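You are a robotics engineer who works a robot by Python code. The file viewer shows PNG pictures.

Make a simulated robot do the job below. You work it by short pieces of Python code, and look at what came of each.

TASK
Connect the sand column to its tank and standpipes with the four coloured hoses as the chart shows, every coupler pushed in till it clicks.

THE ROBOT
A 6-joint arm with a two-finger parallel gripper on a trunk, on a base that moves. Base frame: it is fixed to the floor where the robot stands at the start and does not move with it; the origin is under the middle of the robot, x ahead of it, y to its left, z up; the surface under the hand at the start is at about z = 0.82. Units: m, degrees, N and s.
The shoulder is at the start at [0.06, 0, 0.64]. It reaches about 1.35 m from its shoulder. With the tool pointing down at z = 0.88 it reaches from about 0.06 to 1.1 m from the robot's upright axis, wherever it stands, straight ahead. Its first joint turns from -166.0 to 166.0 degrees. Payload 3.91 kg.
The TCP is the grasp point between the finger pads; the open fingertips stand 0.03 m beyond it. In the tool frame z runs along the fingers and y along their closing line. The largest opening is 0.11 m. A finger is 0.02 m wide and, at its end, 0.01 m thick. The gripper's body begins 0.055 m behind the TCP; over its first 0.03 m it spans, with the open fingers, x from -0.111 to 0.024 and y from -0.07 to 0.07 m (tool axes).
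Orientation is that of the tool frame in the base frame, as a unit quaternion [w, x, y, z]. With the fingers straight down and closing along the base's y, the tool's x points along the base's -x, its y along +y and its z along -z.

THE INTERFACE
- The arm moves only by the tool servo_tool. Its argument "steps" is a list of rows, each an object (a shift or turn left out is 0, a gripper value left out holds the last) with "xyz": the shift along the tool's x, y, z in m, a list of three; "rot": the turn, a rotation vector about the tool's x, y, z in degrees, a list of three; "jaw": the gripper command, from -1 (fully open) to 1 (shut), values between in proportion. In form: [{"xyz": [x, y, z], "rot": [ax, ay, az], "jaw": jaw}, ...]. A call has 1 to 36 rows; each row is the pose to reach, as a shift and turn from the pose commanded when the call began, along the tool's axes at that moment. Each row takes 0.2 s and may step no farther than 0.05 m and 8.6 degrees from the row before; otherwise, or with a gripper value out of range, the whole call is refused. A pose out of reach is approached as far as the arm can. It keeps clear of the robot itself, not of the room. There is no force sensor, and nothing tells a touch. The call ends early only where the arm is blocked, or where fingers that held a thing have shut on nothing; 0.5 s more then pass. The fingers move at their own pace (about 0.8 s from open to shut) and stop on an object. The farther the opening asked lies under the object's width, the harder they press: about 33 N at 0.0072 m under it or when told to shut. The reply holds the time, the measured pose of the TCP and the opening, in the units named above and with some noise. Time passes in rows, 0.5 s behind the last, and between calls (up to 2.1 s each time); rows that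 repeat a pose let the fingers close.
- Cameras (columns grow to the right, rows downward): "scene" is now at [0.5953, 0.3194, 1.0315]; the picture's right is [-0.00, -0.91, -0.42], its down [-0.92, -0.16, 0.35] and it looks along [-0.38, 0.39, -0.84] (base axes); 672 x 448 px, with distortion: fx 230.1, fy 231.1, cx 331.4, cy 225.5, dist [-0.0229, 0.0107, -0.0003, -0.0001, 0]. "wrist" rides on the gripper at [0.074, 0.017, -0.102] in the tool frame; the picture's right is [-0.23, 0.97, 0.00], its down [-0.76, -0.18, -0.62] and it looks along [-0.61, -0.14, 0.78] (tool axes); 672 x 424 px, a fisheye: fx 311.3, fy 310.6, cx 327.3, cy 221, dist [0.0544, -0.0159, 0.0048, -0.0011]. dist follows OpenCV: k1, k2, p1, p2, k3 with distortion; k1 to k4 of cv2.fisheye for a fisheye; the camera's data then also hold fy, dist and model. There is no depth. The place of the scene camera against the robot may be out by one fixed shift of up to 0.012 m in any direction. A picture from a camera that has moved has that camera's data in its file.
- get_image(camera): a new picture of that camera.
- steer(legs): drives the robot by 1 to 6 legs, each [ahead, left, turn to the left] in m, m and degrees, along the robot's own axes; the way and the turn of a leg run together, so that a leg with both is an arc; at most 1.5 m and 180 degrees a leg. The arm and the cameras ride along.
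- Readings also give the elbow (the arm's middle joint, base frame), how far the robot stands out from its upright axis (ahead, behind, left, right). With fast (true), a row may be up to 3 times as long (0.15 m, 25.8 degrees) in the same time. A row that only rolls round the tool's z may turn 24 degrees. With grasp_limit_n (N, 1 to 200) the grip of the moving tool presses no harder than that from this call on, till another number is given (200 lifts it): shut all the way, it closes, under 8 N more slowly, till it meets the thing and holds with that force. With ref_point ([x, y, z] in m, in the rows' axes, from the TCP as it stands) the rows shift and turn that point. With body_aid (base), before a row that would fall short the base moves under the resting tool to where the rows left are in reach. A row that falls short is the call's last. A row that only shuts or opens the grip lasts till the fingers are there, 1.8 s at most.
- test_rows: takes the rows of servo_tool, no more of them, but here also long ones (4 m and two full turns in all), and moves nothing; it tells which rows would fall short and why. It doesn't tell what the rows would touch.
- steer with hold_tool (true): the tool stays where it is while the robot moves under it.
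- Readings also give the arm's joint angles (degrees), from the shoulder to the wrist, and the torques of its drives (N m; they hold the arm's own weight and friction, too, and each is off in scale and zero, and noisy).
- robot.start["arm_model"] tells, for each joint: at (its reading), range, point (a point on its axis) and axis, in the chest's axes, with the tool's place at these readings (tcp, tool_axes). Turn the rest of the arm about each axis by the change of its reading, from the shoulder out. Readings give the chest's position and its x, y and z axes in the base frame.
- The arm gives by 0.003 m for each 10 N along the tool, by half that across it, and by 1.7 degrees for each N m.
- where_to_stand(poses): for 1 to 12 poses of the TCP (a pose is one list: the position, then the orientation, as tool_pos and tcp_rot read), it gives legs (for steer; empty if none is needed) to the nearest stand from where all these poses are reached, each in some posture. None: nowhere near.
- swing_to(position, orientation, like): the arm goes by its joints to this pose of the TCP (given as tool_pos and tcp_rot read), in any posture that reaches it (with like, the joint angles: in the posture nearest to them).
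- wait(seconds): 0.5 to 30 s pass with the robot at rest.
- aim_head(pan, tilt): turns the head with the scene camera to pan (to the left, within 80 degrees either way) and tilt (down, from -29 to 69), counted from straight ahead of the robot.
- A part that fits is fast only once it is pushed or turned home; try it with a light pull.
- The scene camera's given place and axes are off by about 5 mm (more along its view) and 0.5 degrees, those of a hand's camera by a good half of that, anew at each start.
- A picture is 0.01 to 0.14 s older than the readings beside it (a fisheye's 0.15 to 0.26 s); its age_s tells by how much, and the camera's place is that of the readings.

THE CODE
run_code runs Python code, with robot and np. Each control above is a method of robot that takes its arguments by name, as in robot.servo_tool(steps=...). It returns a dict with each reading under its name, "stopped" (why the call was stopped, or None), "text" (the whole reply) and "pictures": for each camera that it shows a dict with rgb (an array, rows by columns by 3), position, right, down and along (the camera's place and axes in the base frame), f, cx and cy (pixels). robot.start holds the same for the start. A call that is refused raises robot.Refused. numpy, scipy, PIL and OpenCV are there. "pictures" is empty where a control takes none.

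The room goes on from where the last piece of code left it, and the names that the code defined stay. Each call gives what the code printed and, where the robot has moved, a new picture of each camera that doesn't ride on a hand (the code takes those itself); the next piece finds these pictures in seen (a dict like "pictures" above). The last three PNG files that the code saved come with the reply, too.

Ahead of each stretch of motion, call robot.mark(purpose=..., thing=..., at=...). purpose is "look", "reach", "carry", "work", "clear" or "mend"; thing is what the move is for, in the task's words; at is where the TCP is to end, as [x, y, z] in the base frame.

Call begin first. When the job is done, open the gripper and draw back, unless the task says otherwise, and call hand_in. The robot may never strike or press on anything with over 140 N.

Request:
begin()

```text
The code runs in /workdir/runs/start0.
time: 0.0
tool_pos: [0.5274, 0.2744, 0.9989]
tcp_rot: [-0.001, 0.0, 1.0, 0.0]
opening: 0.1099
joint angles: [-30.5, -5.3, 0.0, 103.2, 0.0, 82.1, 30.5]
joint torques: [1.19, -20.79, 1.06, -20.31, 0.16, 0.0, -0.26]
elbow: [0.0505, -0.0027, 1.2341]
robot x, y, heading: [0.0004, 0.002, -0.1]
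stands out: [0.642, 0.305, 0.344, 0.305]
chest position: [0.0611, 0.0009, 0.6399]
chest axes: [[1.0, 0.0, -0.0024], [0.0, 1.0, -0.0008], [0.0024, 0.0008, 1.0]]
head pan, tilt: [24.9, 22.4]
at 0 s; pictures: scene
```

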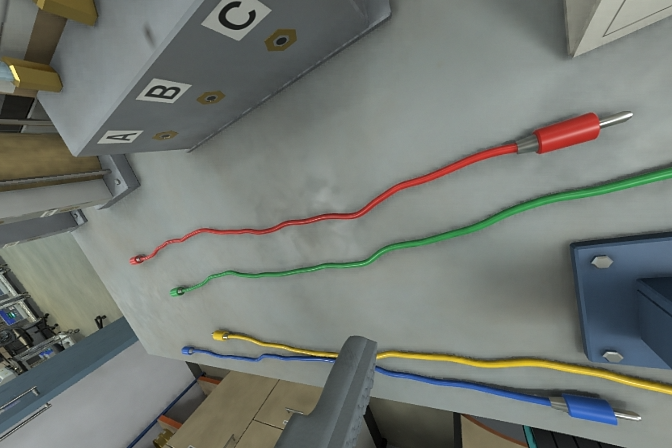

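```python
import pprint
s=robot.start
for k,v in s.items():
    if k=='pictures':
        for c,p in v.items():
            print(c,{kk:(vv if kk!='rgb' else vv.shape) for kk,vv in p.items()})
    else:
        print(k, v)
from PIL import Image
for c in ['scene','wrist']:
    r=robot.get_image(camera=c)
    p=r['pictures'][c]
    print(r['text'])
    print({kk:(vv if kk!='rgb' else vv.shape) for kk,vv in p.items()})
    Image.fromarray(p['rgb']).save(f'{c}0.png')
print([m for m in dir(robot) if not m.startswith('_')])
```

```text
stopped None
text time: 0.0
tool_pos: [0.5274, 0.2744, 0.9989]
tcp_rot: [-0.001, 0.0, 1.0, 0.0]
opening: 0.1099
joint angles: [-30.5, -5.3, 0.0, 103.2, 0.0, 82.1, 30.5]
joint torques: [1.19, -20.79, 1.06, -20.31, 0.16, 0.0, -0.26]
elbow: [0.0505, -0.0027, 1.2341]
robot x, y, heading: [0.0004, 0.002, -0.1]
stands out: [0.642, 0.305, 0.344, 0.305]
chest position: [0.0611, 0.0009, 0.6399]
chest axes: [[1.0, 0.0, -0.0024], [0.0, 1.0, -0.0008], [0.0024, 0.0008, 1.0]]
head pan, tilt: [24.9, 22.4]
time 0.0
tool_pos [0.5274, 0.2744, 0.9989]
tcp_rot [-0.001, 0.0, 1.0, 0.0]
opening 0.1099
joint angles [-30.5, -5.3, 0.0, 103.2, 0.0, 82.1, 30.5]
joint torques [1.19, -20.79, 1.06, -20.31, 0.16, 0.0, -0.26]
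elbow [0.0505, -0.0027, 1.2341]
robot x, y, heading [0.0004, 0.002, -0.1]
stands out [0.642, 0.305, 0.344, 0.305]
chest position [0.0611, 0.0009, 0.6399]
chest axes [[1.0, 0.0, -0.0024], [0.0, 1.0, -0.0008], [0.0024, 0.0008, 1.0]]
head pan, tilt [24.9, 22.4]
scene {'position': array([0.5953, 0.3194, 1.0315]), 'right': array([-4.000e-04, -9.074e-01, -4.202e-01]), 'down': array([-0.9241, -0.1602,  0.3468]), 'along': array([-0.3821,  0.3885, -0.8385]), 'f': 230.1, 'cx': 331.4, 'cy': 225.5, 'fy': 231.1, 'dist': array([-0.0229,  0.0107, -0.0003, -0.0001,  0.    ]), 'model': 'radial', 'age_s': 0.029, 'rgb': (448, 672, 3)}
wrist {'position': array([0.453 , 0.2914, 1.1009]), 'right': array([ 0.2278,  0.9736, -0.0013]), 'down': array([ 0.7618, -0.1775,  0.623 ]), 'along': array([ 0.6065, -0.1429, -0.7822]), 'f': 311.3, 'cx': 327.3, 'cy': 221.0, 'fy': 310.6, 'dist': array([ 0.0544, -0.0159,  0.0048, -0.0011]), 'model': 'fisheye', 'age_s': 0.215, 'rgb': (424, 672, 3)}
arm_model {'at': [-30.47, -5.34, 0.0, 103.18, -0.04, 82.09, 30.48], 'range': [[-164.0, 164.0], [-84.0, 118.0], [0.0, 0.0], [2.0, 147.0], [-164.0, 164.0], [-115.0, 115.0], [-172.0, 172.0]], 'point': [[-0.0012, -0.0004, -0.1493], [-0.0015, -0.0005, 0.0007], [-0.0162, -0.0091, 0.1777], [-0.0108, -0.0057, 0.5952], [0.1441, 0.0855, 0.6175], [0.4619, 0.2725, 0.5677], [0.4622, 0.2725, 0.4977]], 'axis': [[0.0024, 0.0008, -1.0], [-0.5071, 0.8619, -0.0005], [0.0, 0.0, 0.0], [-0.5071, 0.8619, -0.0005], [0.8541, 0.5025, -0.134], [-0.5072, 0.8618, -0.0012], [0.0038, 0.0008, -1.0]], 'slides': [False, False, False, False, False, False, False], 'tcp': [0.4627, 0.2726, 0.3627], 'tool_axes': [[-1.0, 0.0, -0.0038], [0.0, 1.0, 0.0008], [0.0038, 0.0008, -1.0]]}
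taken
{'position': array([0.5953, 0.3194, 1.0315]), 'right': array([-4.000e-04, -9.074e-01, -4.202e-01]), 'down': array([-0.9241, -0.1602,  0.3468]), 'along': array([-0.3821,  0.3885, -0.8385]), 'f': 230.1, 'cx': 331.4, 'cy': 225.5, 'fy': 231.1, 'dist': array([-0.0229,  0.0107, -0.0003, -0.0001,  0.    ]), 'model': 'radial', 'age_s': 0.029, 'rgb': (448, 672, 3)}
taken
{'position': array([0.453 , 0.2914, 1.1009]), 'right': array([ 0.2278,  0.9736, -0.0013]), 'down': array([ 0.7618, -0.1775,  0.623 ]), 'along': array([ 0.6065, -0.1429, -0.7822]), 'f': 311.3, 'cx': 327.3, 'cy': 221.0, 'fy': 310.6, 'dist': array([ 0.0544, -0.0159,  0.0048, -0.0011]), 'model': 'fisheye', 'age_s': 0.215, 'rgb': (424, 672, 3)}
['Refused', 'start']
at 0 s; pictures: scene0.png, wrist0.png
```

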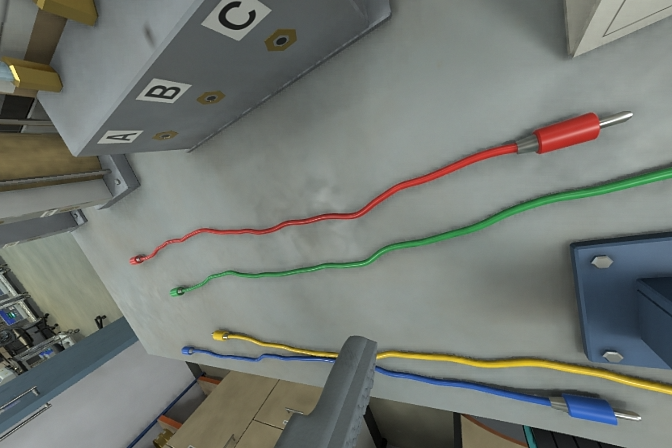

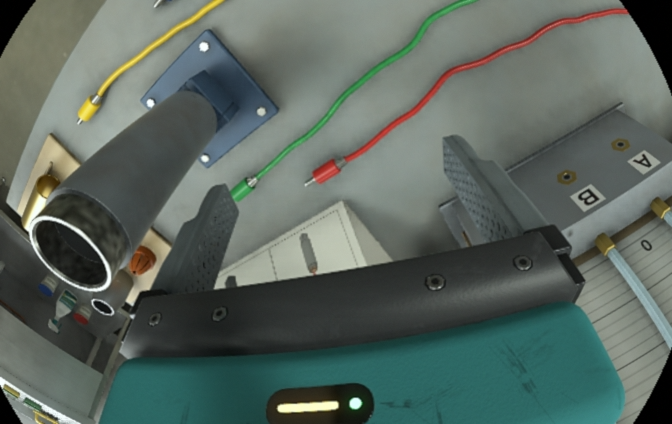

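```python
import cv2
from scipy.spatial.transform import Rotation as Rot
from PIL import Image, ImageDraw
def K_of(p): return np.array([[p['f'],0,p['cx']],[0,p['fy'],p['cy']],[0,0,1.]])
def Rc(p): 
    M=np.stack([p['right'],p['down'],p['along']],1).astype(float)
    u,_,vt=np.linalg.svd(M); return u@vt
def project(p,P):
    P=np.atleast_2d(np.asarray(P,float)); X=(P-p['position'])@Rc(p)
    if p['model']=='fisheye':
        r=np.hypot(X[:,0],X[:,1]); th=np.arctan2(r,X[:,2]); k=p['dist']
        td=th*(1+k[0]*th**2+k[1]*th**4+k[2]*th**6+k[3]*th**8)
        s=td/np.maximum(r,1e-12)
        uv=np.stack([p['f']*X[:,0]*s+p['cx'],p['fy']*X[:,1]*s+p['cy']],1)
        uv[th>1.6]=-1e4
        return uv
    z=np.maximum(X[:,2],1e-6)
    x=X[:,0]/z;y=X[:,1]/z;k1,k2,p1,p2,k3=p['dist'];r2=x*x+y*y
    d=1+k1*r2+k2*r2**2+k3*r2**3
    xd=x*d+2*p1*x*y+p2*(r2+2*x*x);yd=y*d+p1*(r2+2*y*y)+2*p2*x*y
    uv=np.stack([p['f']*xd+p['cx'],p['fy']*yd+p['cy']],1)
    uv[(X[:,2]<1e-3)|(r2>6)]=-1e4
    return uv
def ray(p,uv):
    uv=np.atleast_2d(np.asarray(uv,float))
    if p['model']=='fisheye':
        x=(uv[:,0]-p['cx'])/p['f'];y=(uv[:,1]-p['cy'])/p['fy'];td=np.hypot(x,y);th=td.copy();k=p['dist']
        for _ in range(20):
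            f=th*(1+k[0]*th**2+k[1]*th**4+k[2]*th**6+k[3]*th**8)-td
            th-=f/(1+3*k[0]*th**2+5*k[1]*th**4+7*k[2]*th**6+9*k[3]*th**8)
        s=np.sin(th)/np.maximum(td,1e-12)
        d=np.stack([x*s,y*s,np.cos(th)],1)
    else:
        n=cv2.undistortPointsIter(uv[:,None,:],K_of(p),np.array(p['dist'],float),None,None,(cv2.TERM_CRITERIA_COUNT|cv2.TERM_CRITERIA_EPS,50,1e-9))[:,0]
        d=np.c_[n,np.ones(len(n))]; d/=np.linalg.norm(d,axis=1)[:,None]
    return d@Rc(p).T
def onz(p,uv,z):
    d=ray(p,uv); t=(z-p['position'][2])/d[:,2]
    return p['position']+d*t[:,None]
def virt(p,look,up=(0,0,1),f=400,W=900,H=700):
    a=np.array(look,float);a/=np.linalg.norm(a);r=np.cross(a,up);r/=np.linalg.norm(r);d=np.cross(a,r)
    u,v=np.meshgrid(np.arange(W),np.arange(H))
    D=a+((u-W/2)/f)[...,None]*r+((v-H/2)/f)[...,None]*d
    uv=project(p,p['position']+D.reshape(-1,3)).reshape(H,W,2).astype(np.float32)
    img=cv2.remap(p['rgb'],uv[...,0],uv[...,1],cv2.INTER_CUBIC)
    return dict(rgb=img,position=np.array(p['position']),right=r,down=d,along=a,f=f,fy=f,cx=W/2,cy=H/2,dist=np.zeros(5),model='radial')
def topview(p,z=0.82,x0=0.1,x1=1.0,y0=-0.4,y1=1.0,res=0.0015):
    xs=np.arange(x1,x0,-res);ys=np.arange(y1,y0,-res)
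    Y,X=np.meshgrid(ys,xs)
    uv=project(p,np.stack([X,Y,np.full_like(X,z)],-1).reshape(-1,3)).reshape(len(xs),len(ys),2).astype(np.float32)
    img=cv2.remap(p['rgb'],uv[...,0],uv[...,1],cv2.INTER_CUBIC).copy()
    for x in np.arange(np.ceil(x0*10)/10,x1,0.1):
        r=int((x1-x)/res); cv2.line(img,(0,r),(8,r),(255,0,255),1); cv2.putText(img,f'{x:.1f}',(10,r+4),0,0.4,(255,0,255),1)
        for y in np.arange(np.ceil(y0*10)/10,y1,0.1):
            c=int((y1-y)/res); cv2.drawMarker(img,(c,r),(255,0,255),0,5,1)
    for y in np.arange(np.ceil(y0*10)/10,y1,0.1):
        c=int((y1-y)/res); cv2.putText(img,f'{y:.1f}',(c-10,14),0,0.4,(255,0,255),1)
    return img
def save(img,name): Image.fromarray(img).save(name)
def grab(c): 
    return robot.get_image(camera=c)['pictures'][c]
S0=grab('scene');W0=grab('wrist')
save(topview(S0),'a.png');save(topview(W0),'b.png')
save(cv2.resize(W0['rgb'][::-1,::-1],None,fx=2,fy=2,interpolation=cv2.INTER_CUBIC),'c.png')
```

```text
at 0 s; pictures: a.png, b.png, c.png
```

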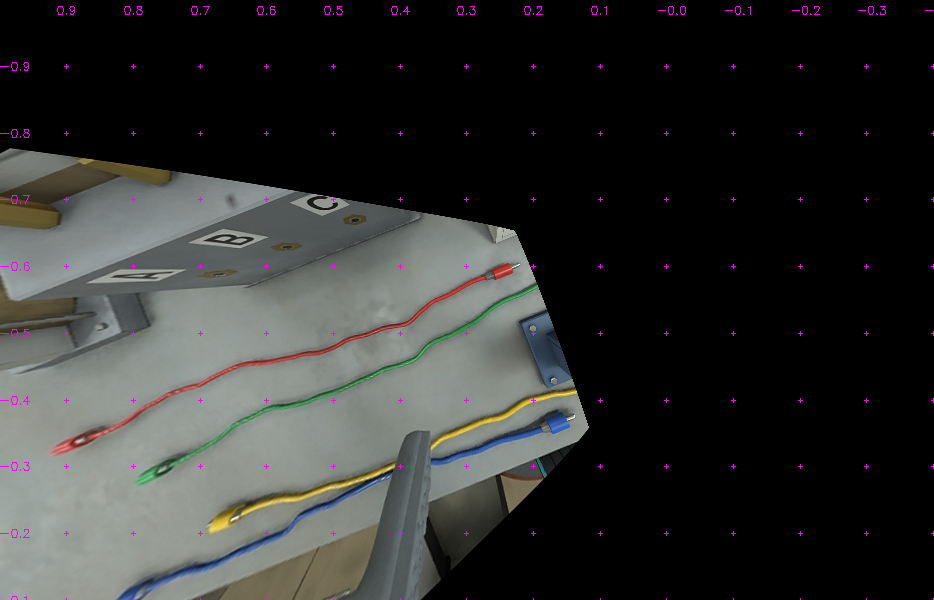

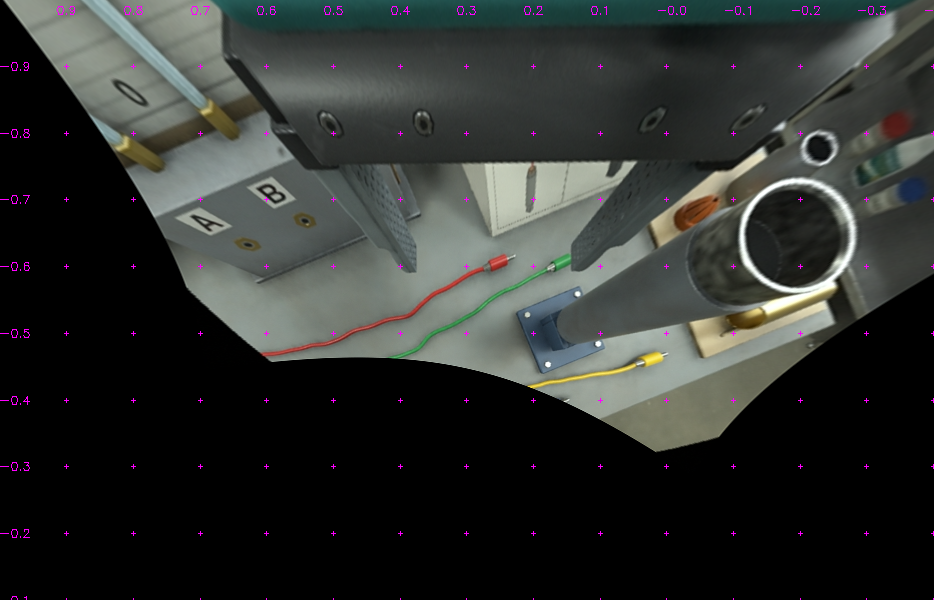

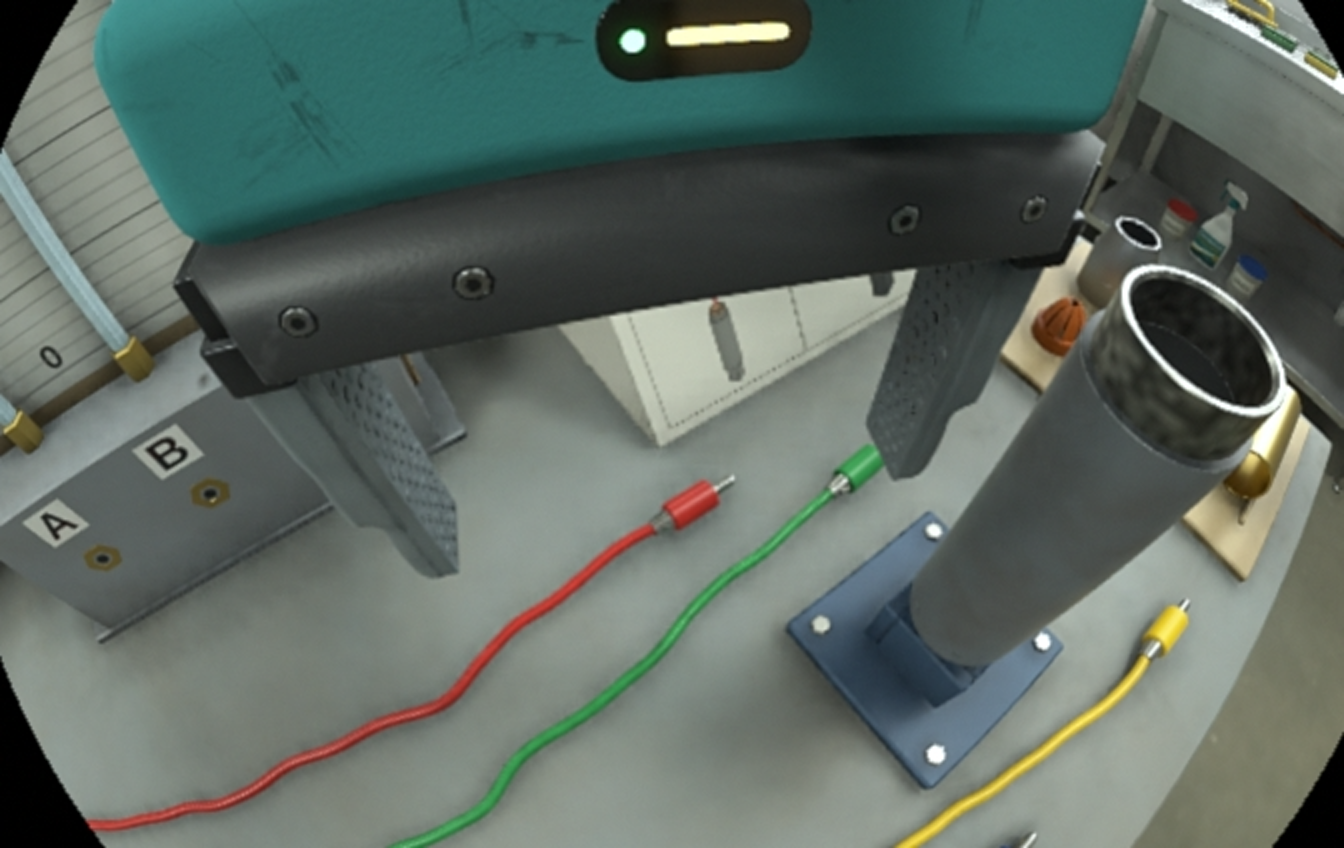

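```python
robot.mark(purpose='look',thing='chart and sand column',at=[0.5274,0.2744,0.9989])
r=robot.aim_head(pan=25,tilt=5)
print(r['text'])
for c,p in r['pictures'].items(): print(c,{kk:(vv if kk!='rgb' else vv.shape) for kk,vv in p.items()})
```

```text
time: 1.2
tool_pos: [0.5275, 0.2742, 0.9986]
tcp_rot: [-0.001, 0.0, 1.0, -0.001]
opening: 0.1099
joint angles: [-30.5, -5.3, 0.0, 103.2, -0.1, 82.1, 30.5]
joint torques: [1.42, -20.88, 1.01, -20.29, 0.09, -0.04, -0.27]
elbow: [0.0505, -0.0027, 1.2341]
robot x, y, heading: [0.0004, 0.002, -0.1]
stands out: [0.65, 0.305, 0.344, 0.305]
chest position: [0.0611, 0.0009, 0.6399]
chest axes: [[1.0, 0.0, -0.0024], [0.0, 1.0, -0.0008], [0.0024, 0.0008, 1.0]]
head pan, tilt: [25.1, 4.9]
at 1 s; pictures: scene
```

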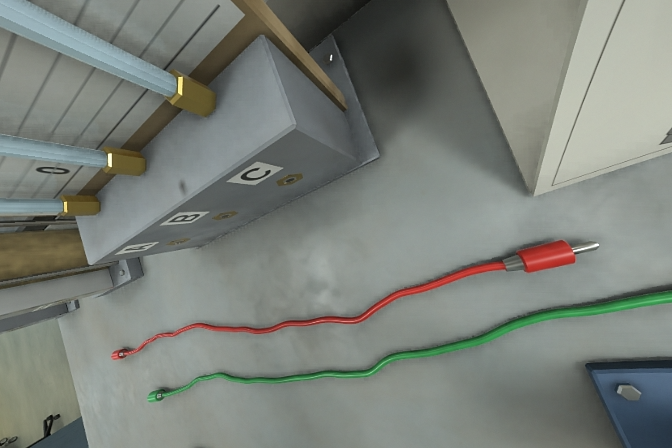

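```python
S1=seen['scene']
def info(p): print({kk:(np.round(vv,4).tolist() if isinstance(vv,np.ndarray) else vv) for kk,vv in p.items() if kk!='rgb'})
info(S0);info(S1)
R=Rc(S1)@Rc(S0).T
rv=Rot.from_matrix(R).as_rotvec();print(np.degrees(np.linalg.norm(rv)),rv/np.linalg.norm(rv))
c=np.linalg.lstsq(np.eye(3)-R,S1['position']-R@S0['position'],rcond=1e-3)[0];print(c)
```

```text
{'position': [0.5953, 0.3194, 1.0315], 'right': [-0.0004, -0.9074, -0.4202], 'down': [-0.9241, -0.1602, 0.3468], 'along': [-0.3821, 0.3885, -0.8385], 'f': 230.1, 'cx': 331.4, 'cy': 225.5, 'fy': 231.1, 'dist': [-0.0229, 0.0107, -0.0003, -0.0001, 0.0], 'model': 'radial', 'age_s': 0.029}
{'position': [0.6283, 0.3197, 1.031], 'right': [-0.0008, -0.9063, -0.4226], 'down': [-0.9961, -0.0364, 0.0801], 'along': [-0.0879, 0.421, -0.9028], 'f': 230.1, 'cx': 331.4, 'cy': 225.5, 'fy': 231.1, 'dist': [-0.0229, 0.0107, -0.0003, -0.0001, 0.0], 'model': 'radial', 'age_s': 0.023}
17.417121405487205 [ 0.00786763 -0.9062539  -0.42266059]
[ 0.61936282 -0.37905704  0.82428986]
at 1 s; pictures: none, as the robot has not moved
```

```python
r=robot.aim_head(pan=75,tilt=-15)
S2=grab('scene');info(S2)
V=virt(S2,[0.3,1,-0.2],f=330,W=900,H=1000);save(V['rgb'],'a.png')
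```

```text
{'position': [0.6641, 0.3664, 1.1031], 'right': [-0.0019, -0.2622, -0.965], 'down': [-0.9661, 0.2496, -0.0659], 'along': [0.2582, 0.9322, -0.2538], 'f': 230.1, 'cx': 331.4, 'cy': 225.5, 'fy': 231.1, 'dist': [-0.0229, 0.0107, -0.0003, -0.0001, 0.0], 'model': 'radial', 'age_s': 0.029}
at 3 s; pictures: scene, a.png
```

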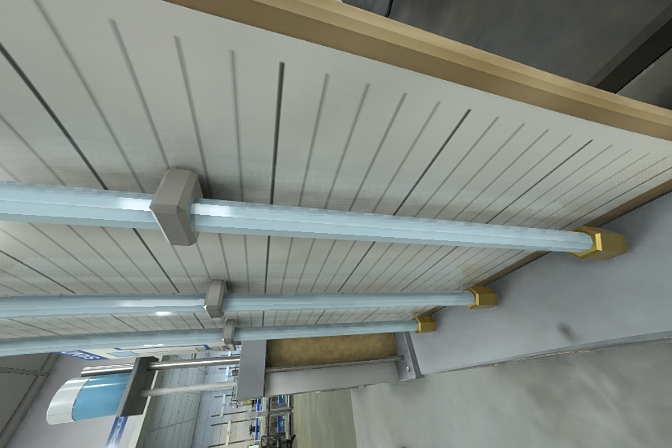

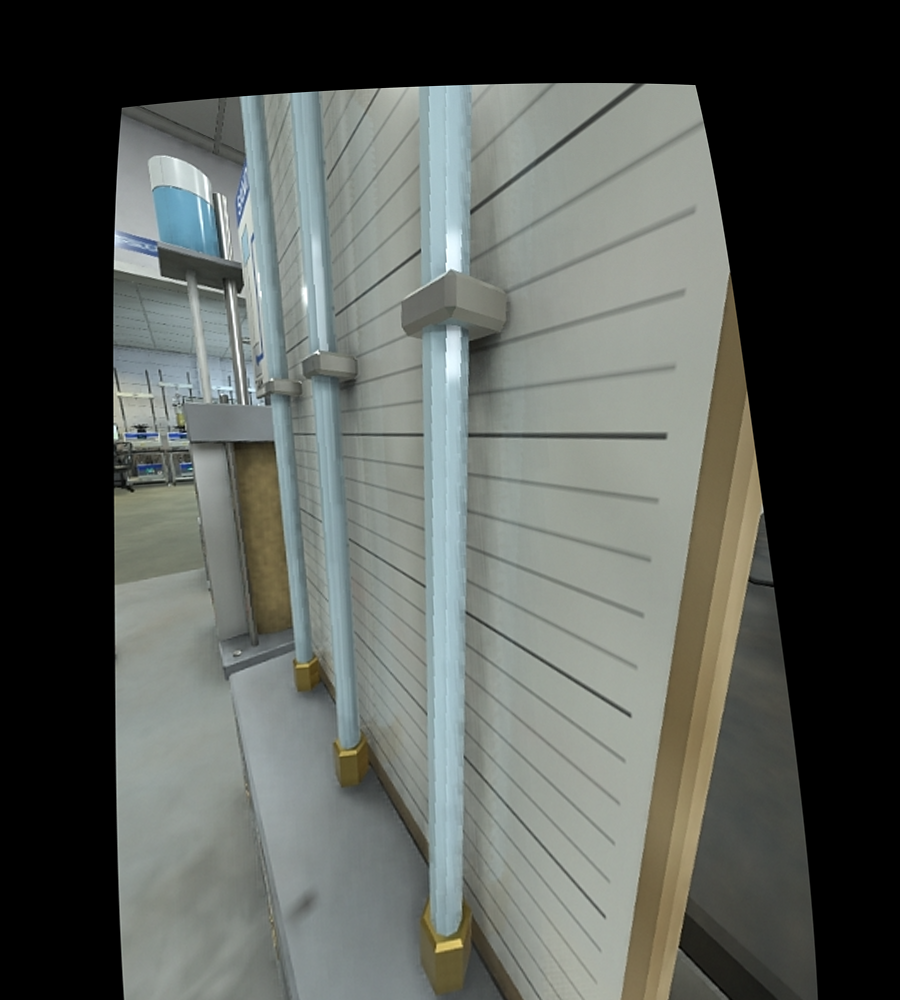

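```python
r=robot.aim_head(pan=70,tilt=35)
S3=grab('scene');info(S3)
V=virt(S3,S3['along'],f=330,W=800,H=1000);save(V['rgb'],'a.png')
r=robot.aim_head(pan=-55,tilt=25)
S4=grab('scene');info(S4)
V=virt(S4,S4['along'],f=330,W=800,H=1000);save(V['rgb'],'b.png')
```

```text
{'position': [0.5727, 0.369, 1.0937], 'right': [-0.0018, -0.3436, -0.9391], 'down': [-0.8194, -0.5378, 0.1983], 'along': [-0.5732, 0.7699, -0.2806], 'f': 230.1, 'cx': 331.4, 'cy': 225.5, 'fy': 231.1, 'dist': [-0.0229, 0.0107, -0.0003, -0.0001, 0.0], 'model': 'radial', 'age_s': 0.035}
{'position': [0.5906, 0.1872, 1.0674], 'right': [0.0016, -0.5731, 0.8195], 'down': [-0.9059, 0.3462, 0.2438], 'along': [-0.4234, -0.7428, -0.5187], 'f': 230.1, 'cx': 331.4, 'cy': 225.5, 'fy': 231.1, 'dist': [-0.0229, 0.0107, -0.0003, -0.0001, 0.0], 'model': 'radial', 'age_s': 0.025}
at 7 s; pictures: scene, a.png, b.png
```

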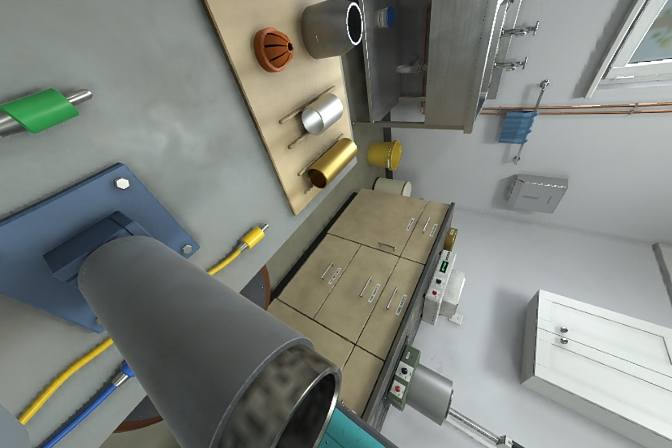

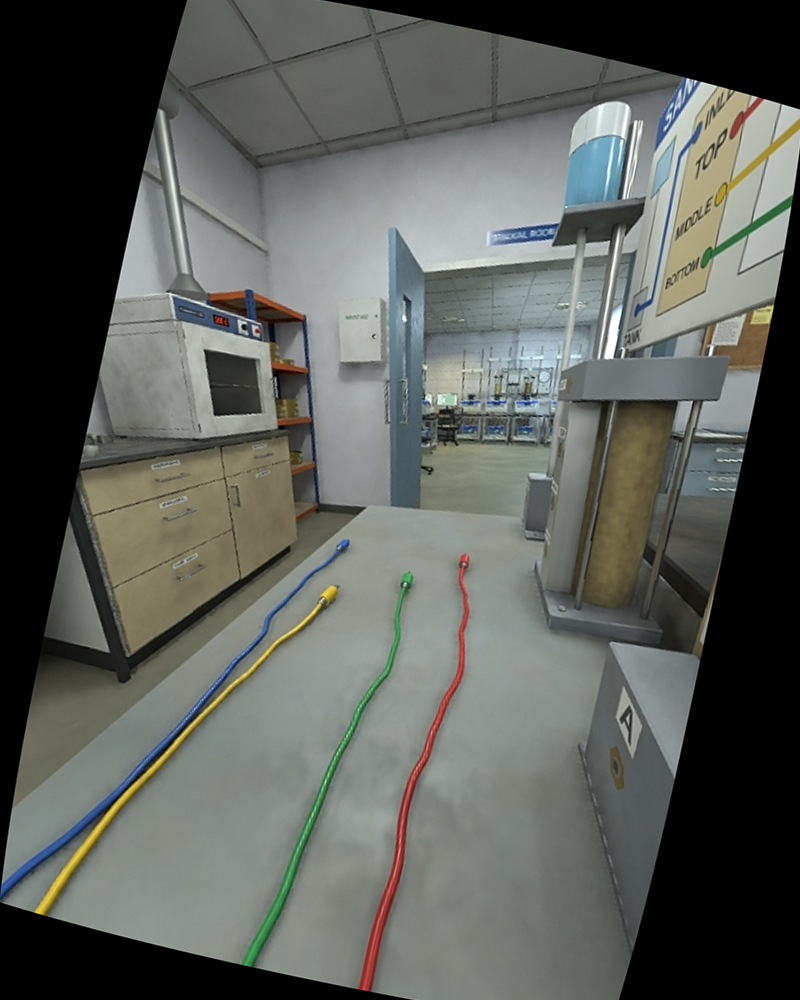

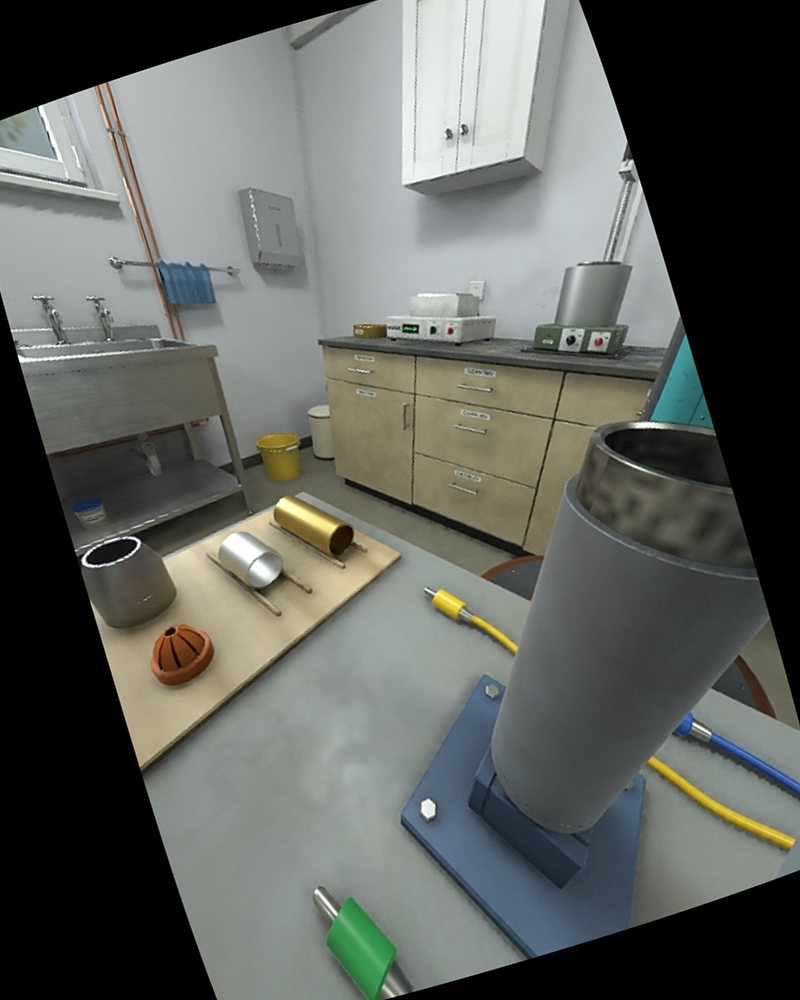

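```python
np.set_printoptions(precision=4,suppress=True,linewidth=150)
def tri(obs):
    A=np.zeros((3,3));b=np.zeros(3)
    for p,uv in obs:
        d=ray(p,uv)[0];M=np.eye(3)-np.outer(d,d);A+=M;b+=M@p['position']
    X=np.linalg.solve(A,b)
    return X,[np.round(project(p,X)[0]-uv,1).tolist() for p,uv in obs]
V3=virt(S3,S3['along'],f=330,W=800,H=1000);V4=virt(S4,S4['along'],f=330,W=800,H=1000)
print('cab',onz(V3,[[122,682],[290,553],[0,645]],0),onz(V4,[[345,485],[520,553]],0))
print('edge',onz(V3,[[20,800],[368,506],[520,517]],0.82),onz(V4,[[300,492],[480,577],[795,715]],0.82),onz(S0,[[148,355],[370,395],[600,432]],0.82))
print('bolt',tri([(S0,[602,262]),(S1,[629,392]),(W0,[261.5,111.5])]))
print('redtip',tri([(S0,[633,114]),(S1,[599,245]),(W0,[305,184.5])]))
print('B',tri([(S0,[211,97]),(S1,[224,215]),(W0,[566.5,177])]))
print('A',tri([(S0,[166,135]),(S1,[178,241]),(W0,[620.5,144.5]),(V3,[616,768])]))
print('pipe top',tri([(W0,[70,254]),(V4,[690,452])]))
print('cardcorner',tri([(S0,[573,57]),(S1,[534,196]),(W0,[342,201])]))
print('yellow tip',tri([(W0,[78,124]),(S4,[268,226])]))
```

```text
cab [[-0.9889  0.5617  0.    ]
 [-1.4742  1.7141  0.    ]
 [-1.7193  0.2867  0.    ]] [[-0.0551 -1.6943  0.    ]
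 [-0.5452 -0.6106  0.    ]]
edge [[ 0.2536  0.34    0.82  ]
 [-0.0223  1.0191  0.82  ]
 [ 0.3464  1.1779  0.82  ]] [[ 0.508  -0.2618  0.82  ]
 [ 0.3928  0.0089  0.82  ]
 [ 0.2925  0.2202  0.82  ]] [[-0.0383  1.0393  0.82  ]
 [ 0.2495  0.357   0.82  ]
 [ 0.3444  0.1504  0.82  ]]
bolt (array([0.5211, 0.2178, 0.8487]), [[-0.2, -2.2], [-0.1, 2.4], [-0.6, 0.1]])
redtip (array([0.6039, 0.2325, 0.8433]), [[-2.0, -1.6], [-0.6, 1.6], [-1.0, 0.5]])
B (array([0.6192, 0.4857, 0.8893]), [[1.5, 0.0], [2.9, 0.9], [3.0, 1.8]])
A (array([0.5916, 0.5545, 0.8888]), [[0.9, 0.3], [2.2, 1.0], [4.7, 0.9], [3.3, 7.3]])
pipe top (array([0.5019, 0.1636, 1.033 ]), [[-12.0, 8.9], [5.5, 29.8]])
cardcorner (array([0.6332, 0.2635, 0.8401]), [[-0.7, -2.1], [-0.6, 1.6], [-0.8, 0.2]])
yellow tip (array([0.4685, 0.0214, 0.8481]), [[-4.7, 1.3], [-4.2, -0.7]])
at 7 s; pictures: none, as the robot has not moved
```

```python
from scipy.spatial.transform import Slerp
def Rq(q): return Rot.from_quat([q[1],q[2],q[3],q[0]]).as_matrix()
def qR(R): q=Rot.from_matrix(R).as_quat(); return [q[3],q[0],q[1],q[2]]
def toolR(yaw,tilt):
    # fingers down, leaning by tilt towards heading yaw; tool -x is the forward side
    R0=np.diag([-1.,1,-1])
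    return Rot.from_euler('z',yaw,degrees=True).as_matrix()@Rot.from_euler('y',-tilt,degrees=True).as_matrix()@R0
ST={}
def upd(r,sync=False):
    ST['r']=r;ST['p']=np.array(r['tool_pos']);ST['R']=Rq(r['tcp_rot'])
    if sync: ST['cp']=ST['p'].copy();ST['cR']=ST['R'].copy()
def show(r=None):
    r=r or ST['r']
    print({k:r[k] for k in ['time','stopped','tool_pos','tcp_rot','opening','joint angles','joint torques','stands out','head pan, tilt','robot x, y, heading'] if k in r})
def path(wps,v=0.04,w=7.0,p0=None,R0=None,blend=True):
    # wps: list of (pos,R); returns a smooth list of poses, one per row
    p0=ST['cp'] if p0 is None else p0;R0=ST['cR'] if R0 is None else R0
    P=[np.array(p0,float)]+[np.array(a,float) for a,b in wps];Rs=[R0]+[b for a,b in wps]
    L=[max(np.linalg.norm(P[i+1]-P[i])/v,np.degrees(Rot.from_matrix(Rs[i].T@Rs[i+1]).magnitude())/w,1e-3) for i in range(len(wps))]
    T=np.r_[0,np.cumsum(L)];sl=Slerp(T,Rot.from_matrix(np.array(Rs)))
    n=max(1,int(np.ceil(T[-1]+ (1 if T[-1]>1 else 0))))
    wt=np.ones(n)
    if n>2: wt[0]=wt[-1]=0.5
    ts=np.clip(np.cumsum(wt)/wt.sum()*T[-1],0,T[-1])
    P=np.array(P);pp=np.stack([np.interp(ts,T,P[:,k]) for k in range(3)],1)
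    return [(pp[i],sl([ts[i]]).as_matrix()[0]) for i in range(n)]
def rows_of(poses,jaw=None):
    rows=[]
    for i,(p,R) in enumerate(poses):
        d={'xyz':(ST['cR'].T@(p-ST['cp'])).tolist(),'rot':np.degrees(Rot.from_matrix(ST['cR'].T@R).as_rotvec()).tolist()}
        j=jaw[i] if isinstance(jaw,(list,np.ndarray)) else jaw
        if j is not None: d['jaw']=float(j)
        rows.append(d)
    return rows
def run(poses,jaw=None,**kw):
    for i in range(0,len(poses),36):
        ch=poses[i:i+36];j=jaw[i:i+36] if isinstance(jaw,(list,np.ndarray)) else jaw
        r=robot.servo_tool(steps=rows_of(ch,j),**kw)
        upd(r)
        if r['stopped']:
            print('STOPPED',r['text']);upd(r,True);return r
        ST['cp'],ST['cR']=ch[-1][0].copy(),ch[-1][1].copy()
    return r
def go(wps,jaw=None,v=0.04,w=7.0,**kw): return run(path(wps,v,w),jaw,**kw)
def test(wps): return robot.test_rows(steps=rows_of(wps))['text']
r=robot.aim_head(pan=0,tilt=0);upd(r,True);show()
ST['cR']=np.diag([-1.,1,-1])
robot.mark(purpose='look',thing='chart and sand column',at=[0.39,0.20,1.13])
r=go([([0.46,0.27,1.08],toolR(0,20)),([0.39,0.20,1.13],toolR(0,70))]);show()
info(grab('scene'))
```

```text
{'time': 8.6, 'stopped': None, 'tool_pos': [0.5275, 0.2742, 0.9986], 'tcp_rot': [-0.001, 0.0, 1.0, -0.001], 'opening': 0.1099, 'joint angles': [-30.5, -5.3, 0.0, 103.2, -0.1, 82.1, 30.5], 'joint torques': [1.49, -20.33, 1.17, -20.04, 0.08, -0.06, -0.32], 'stands out': [0.654, 0.305, 0.344, 0.305], 'head pan, tilt': [-0.1, -0.1], 'robot x, y, heading': [0.0004, 0.002, -0.1]}
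{'time': 11.5, 'stopped': None, 'tool_pos': [0.3888, 0.1989, 1.1293], 'tcp_rot': [0.574, 0.001, 0.819, 0.001], 'opening': 0.1099, 'joint angles': [-55.8, -35.4, 0.0, 124.9, -66.1, 58.3, 76.6], 'joint torques': [1.29, 9.06, 0.49, -20.51, -1.03, -0.29, -0.29], 'stands out': [0.421, 0.305, 0.305, 0.351], 'head pan, tilt': [-0.1, -0.1], 'robot x, y, heading': [0.0004, 0.002, -0.1]}
{'position': [0.4035, 0.1983, 1.2423], 'right': [-0.0021, -1.0, -0.0018], 'down': [-0.3395, 0.0024, -0.9406], 'along': [0.9406, -0.0013, -0.3395], 'f': 230.1, 'cx': 331.4, 'cy': 225.5, 'fy': 231.1, 'dist': [-0.0229, 0.0107, -0.0003, -0.0001, 0.0], 'model': 'radial', 'age_s': 0.05}
at 12 s; pictures: scene
```

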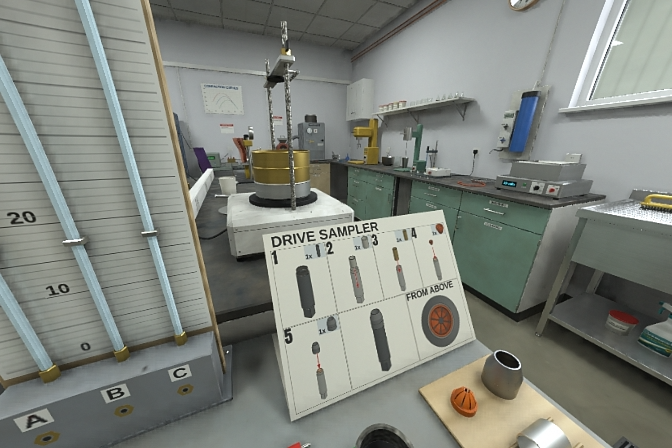

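```python
S5=grab('scene');W5=grab('wrist')
robot.mark(purpose='look',thing='chart and sand column',at=[0.09,0.665,1.13])
r=robot.steer(legs=[[-0.124,0.365,22.5]]);upd(r,True);show()
S6=grab('scene');W6=grab('wrist');info(S6)
def up(img,s=2): return cv2.resize(img,None,fx=s,fy=s,interpolation=cv2.INTER_CUBIC)
save(up(S6['rgb']),'a.png');save(up(W6['rgb'][::-1,::-1]),'b.png')
```

```text
{'time': 14.0, 'stopped': None, 'tool_pos': [0.087, 0.6657, 1.1303], 'tcp_rot': [0.563, -0.16, 0.803, 0.114], 'opening': 0.1099, 'joint angles': [-55.8, -35.4, 0.0, 124.9, -66.1, 58.3, 76.6], 'joint torques': [1.85, 8.93, 1.43, -20.45, -0.9, -0.26, -0.28], 'stands out': [0.421, 0.305, 0.305, 0.351], 'head pan, tilt': [-0.1, -0.1], 'robot x, y, heading': [-0.1925, 0.3327, 23.1]}
{'position': [0.102, 0.6711, 1.2423], 'right': [0.3878, -0.9217, -0.0022], 'down': [-0.3143, -0.13, -0.9404], 'along': [0.8665, 0.3654, -0.3401], 'f': 230.1, 'cx': 331.4, 'cy': 225.5, 'fy': 231.1, 'dist': [-0.0229, 0.0107, -0.0003, -0.0001, 0.0], 'model': 'radial', 'age_s': 0.034}
at 14 s; pictures: scene, a.png, b.png
```

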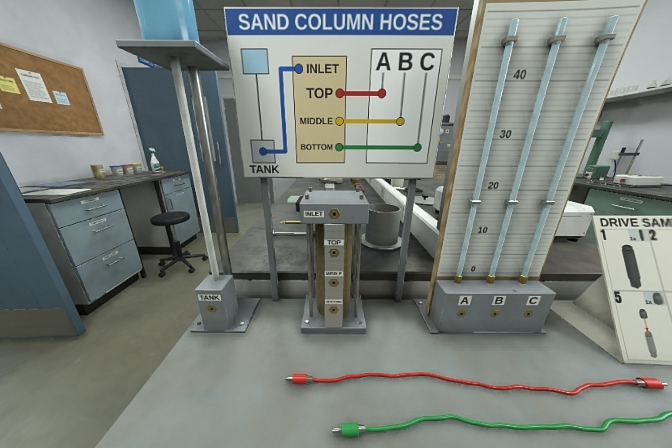

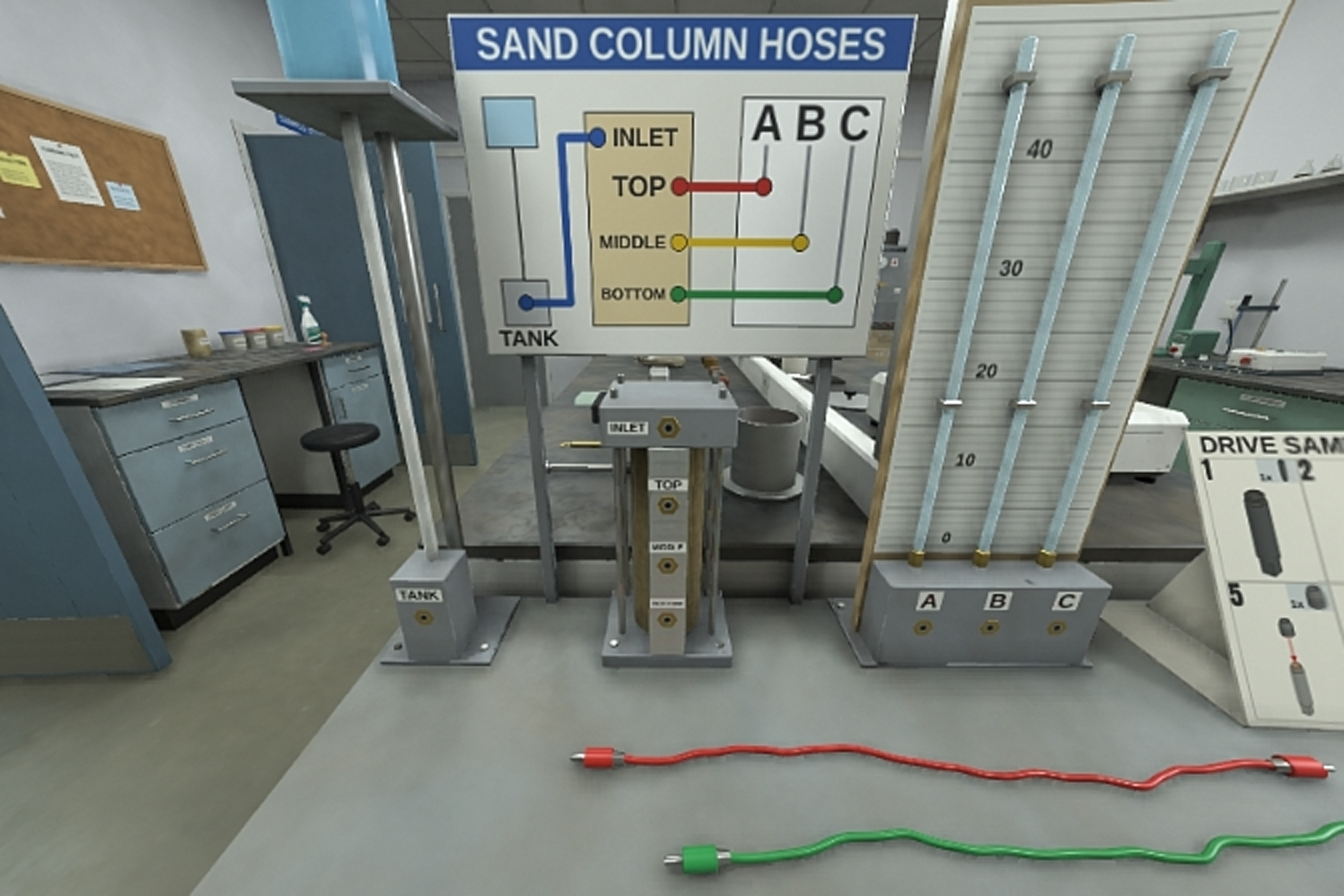

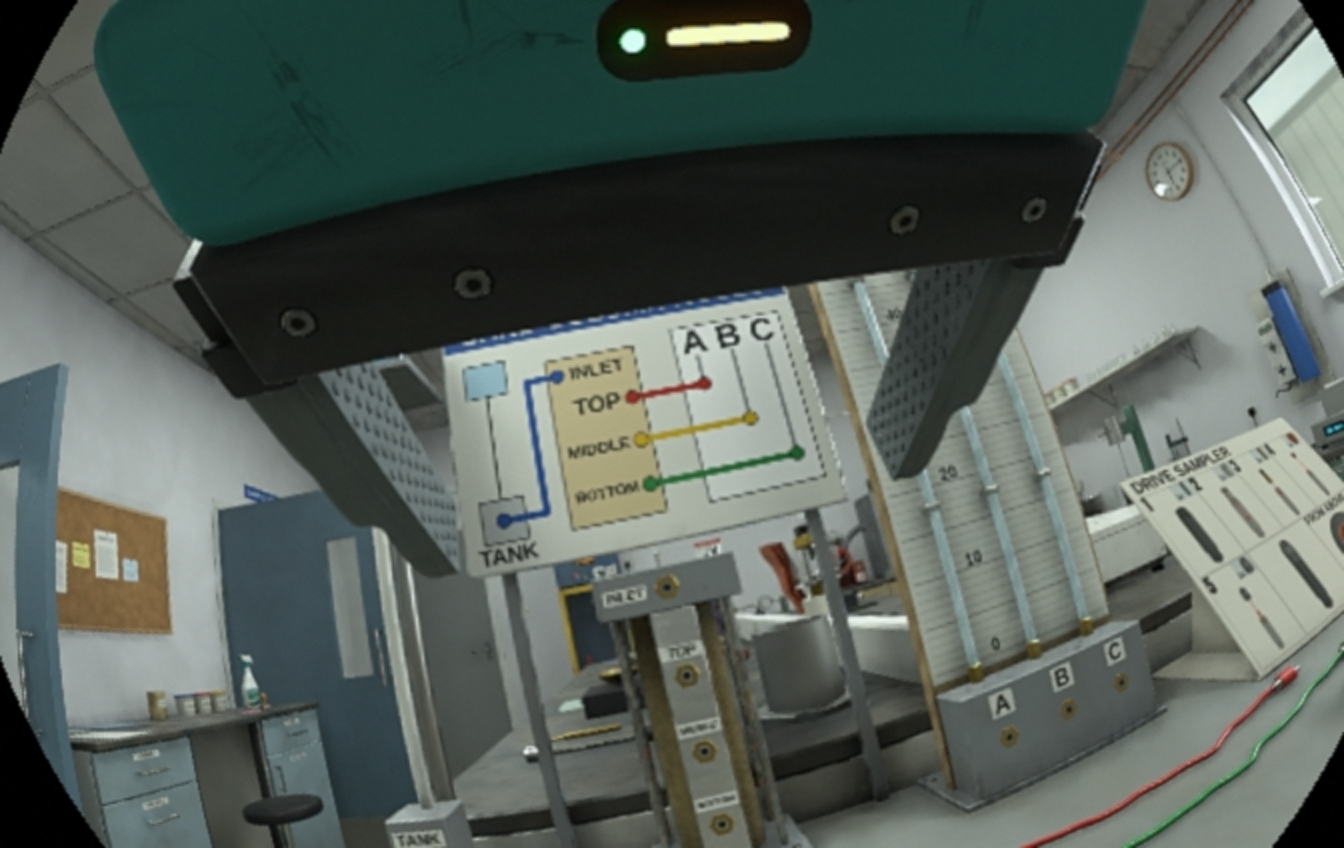

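```python
def grabavg(c,n=4):
    ps=[grab(c) for _ in range(n)];p=dict(ps[-1])
    p['rgb']=np.mean([q['rgb'].astype(float) for q in ps],0).round().astype(np.uint8)
    for k in ['position','right','down','along']: p[k]=np.mean([q[k] for q in ps],0)
    p['cam']=c;p['tp']=ST['p'].copy();p['tR']=ST['R'].copy();p['head']=ST['r']['head pan, tilt'];p['spread']=np.std([q['position'] for q in ps],0)
    return p
S6=grabavg('scene');W6=grabavg('wrist');print(S6['spread'],W6['spread'])
robot.mark(purpose='look',thing='hoses',at=ST['p'].tolist())
r=robot.aim_head(pan=-8,tilt=42);upd(r);show()
S7=grabavg('scene');info(S7)
save(up(S7['rgb']),'a.png')
TH=23.0
Rb=Rot.from_euler('z',TH,degrees=True).as_matrix()
def B(p): return np.asarray(p,float)@Rb      # base -> bench (u,v,z)
def Wd(b): return np.asarray(b,float)@Rb.T    # bench -> base
def s2(u,v): return [(u-0.5)/2,(v-0.5)/2]
def w2(u,v): return [671-(u-0.5)/2,423-(v-0.5)/2]
for n,a,b in [('INLET',(668,428),(667,586)),('TOP',(667,505),(687,675)),('MID',(667,566),(704,751)),('BOT',(667,620),(722,824)),('A',(923,628),(1009,737)),('B',(990,628),(1068,709)),('C',(1057,628),(1121,682))]:
    X,e=tri([(S6,s2(*a)),(W6,w2(*b))]);print(n,B(X),e)
```

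```text
[0. 0. 0.] [0. 0. 0.]
{'time': 15.4, 'stopped': None, 'tool_pos': [0.0871, 0.6658, 1.1302], 'tcp_rot': [0.563, -0.16, 0.803, 0.114], 'opening': 0.1099, 'joint angles': [-55.8, -35.4, 0.0, 124.9, -66.1, 58.3, 76.6], 'joint torques': [1.55, 8.69, 0.96, -20.88, -0.92, -0.22, -0.36], 'stands out': [0.421, 0.305, 0.305, 0.351], 'head pan, tilt': [-5.8, 30.2], 'robot x, y, heading': [-0.1924, 0.3326, 23.0]}
{'position': [0.0863, 0.6534, 1.1898], 'right': [0.2992, -0.9537, 0.0321], 'down': [-0.7256, -0.2492, -0.6414], 'along': [0.6197, 0.1686, -0.7665], 'f': 230.1, 'cx': 331.4, 'cy': 225.5, 'fy': 231.1, 'dist': [-0.0229, 0.0107, -0.0003, -0.0001, 0.0], 'model': 'radial', 'age_s': 0.044, 'cam': 'scene', 'tp': [0.0871, 0.6658, 1.1302], 'tR': [[-0.3151, -0.3852, 0.8674], [-0.1285, 0.9228, 0.3631], [-0.9403, 0.0029, -0.3403]], 'head': [-5.8, 30.2], 'spread': [0.0, 0.0, 0.0]}
INLET [0.7805 0.5685 1.1122] [[2.0, 0.3], [2.2, -0.2]]
TOP [0.7772 0.569  1.0318] [[2.1, 0.3], [2.5, -0.3]]
MID [0.7712 0.5694 0.9636] [[1.8, 0.2], [2.3, -0.3]]
BOT [0.7695 0.5692 0.895 ] [[1.8, 0.2], [2.4, -0.3]]
A [0.7662 0.2862 0.8847] [[0.9, 0.1], [0.8, -0.4]]
B [0.764  0.213  0.8858] [[0.7, 0.0], [0.5, -0.3]]
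C [0.7634 0.1381 0.8856] [[0.7, 0.0], [0.5, -0.3]]
at 15 s; pictures: scene, a.png
```

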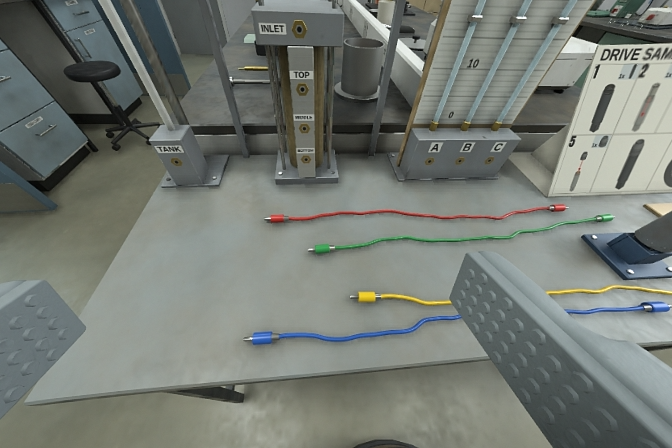

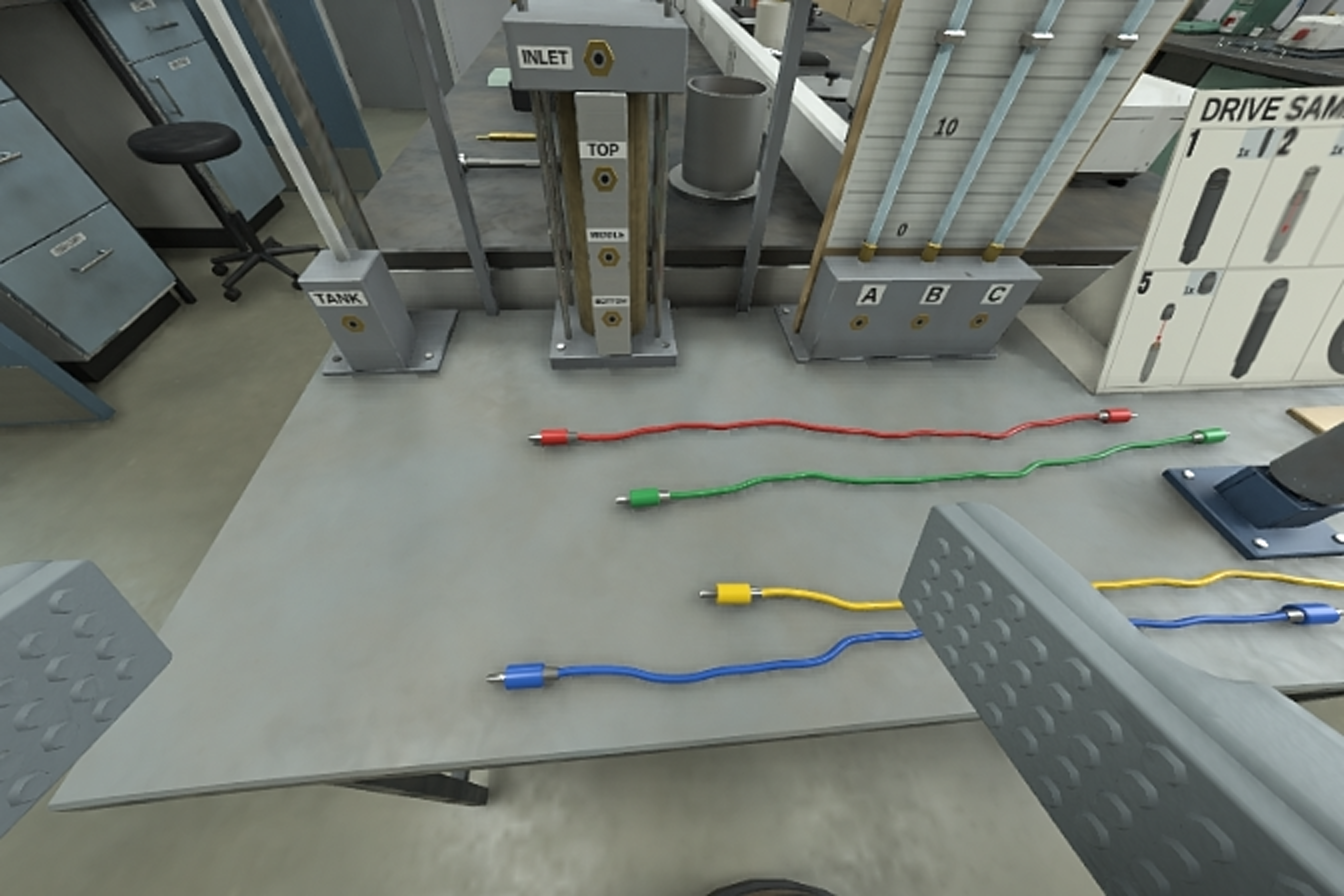

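```python
def crop(p,c,h=40,s=8,w=None,marks=None):
    w=w or h
    x0,y0=int(round(c[0]))-w,int(round(c[1]))-h
    M=np.array([[s,0,-x0*s+(s-1)/2],[0,s,-y0*s+(s-1)/2]],float)
    img=cv2.warpAffine(p['rgb'],M,(2*w*s,2*h*s),flags=cv2.INTER_CUBIC).copy()
    st=10 if s>=5 else 20
    for x in range((x0//st+1)*st,x0+2*w,st):
        X=int((x-x0)*s+(s-1)/2);cv2.line(img,(X,0),(X,6),(255,0,255),1);cv2.putText(img,str(x),(X-12,18),0,0.38,(255,0,255),1)
    for y in range((y0//st+1)*st,y0+2*h,st):
        Y=int((y-y0)*s+(s-1)/2);cv2.line(img,(0,Y),(6,Y),(255,0,255),1);cv2.putText(img,str(y),(8,Y+4),0,0.38,(255,0,255),1)
    if marks is not None:
        for m in marks:
            if abs(m[0])<5000: cv2.circle(img,(int(round((m[0]-x0)*s+(s-1)/2)),int(round((m[1]-y0)*s+(s-1)/2))),1,(0,255,255),-1)
    return img
save(crop(S0,(572,130),40,8,75),'a.png')
save(np.hstack([crop(S0,(282,41),30,8),crop(S1,(290,181),30,8)]),'b.png')
save(crop(S7,(260,338),20,12,35),'c.png')
```

```text
at 15 s; pictures: a.png, b.png, c.png
```

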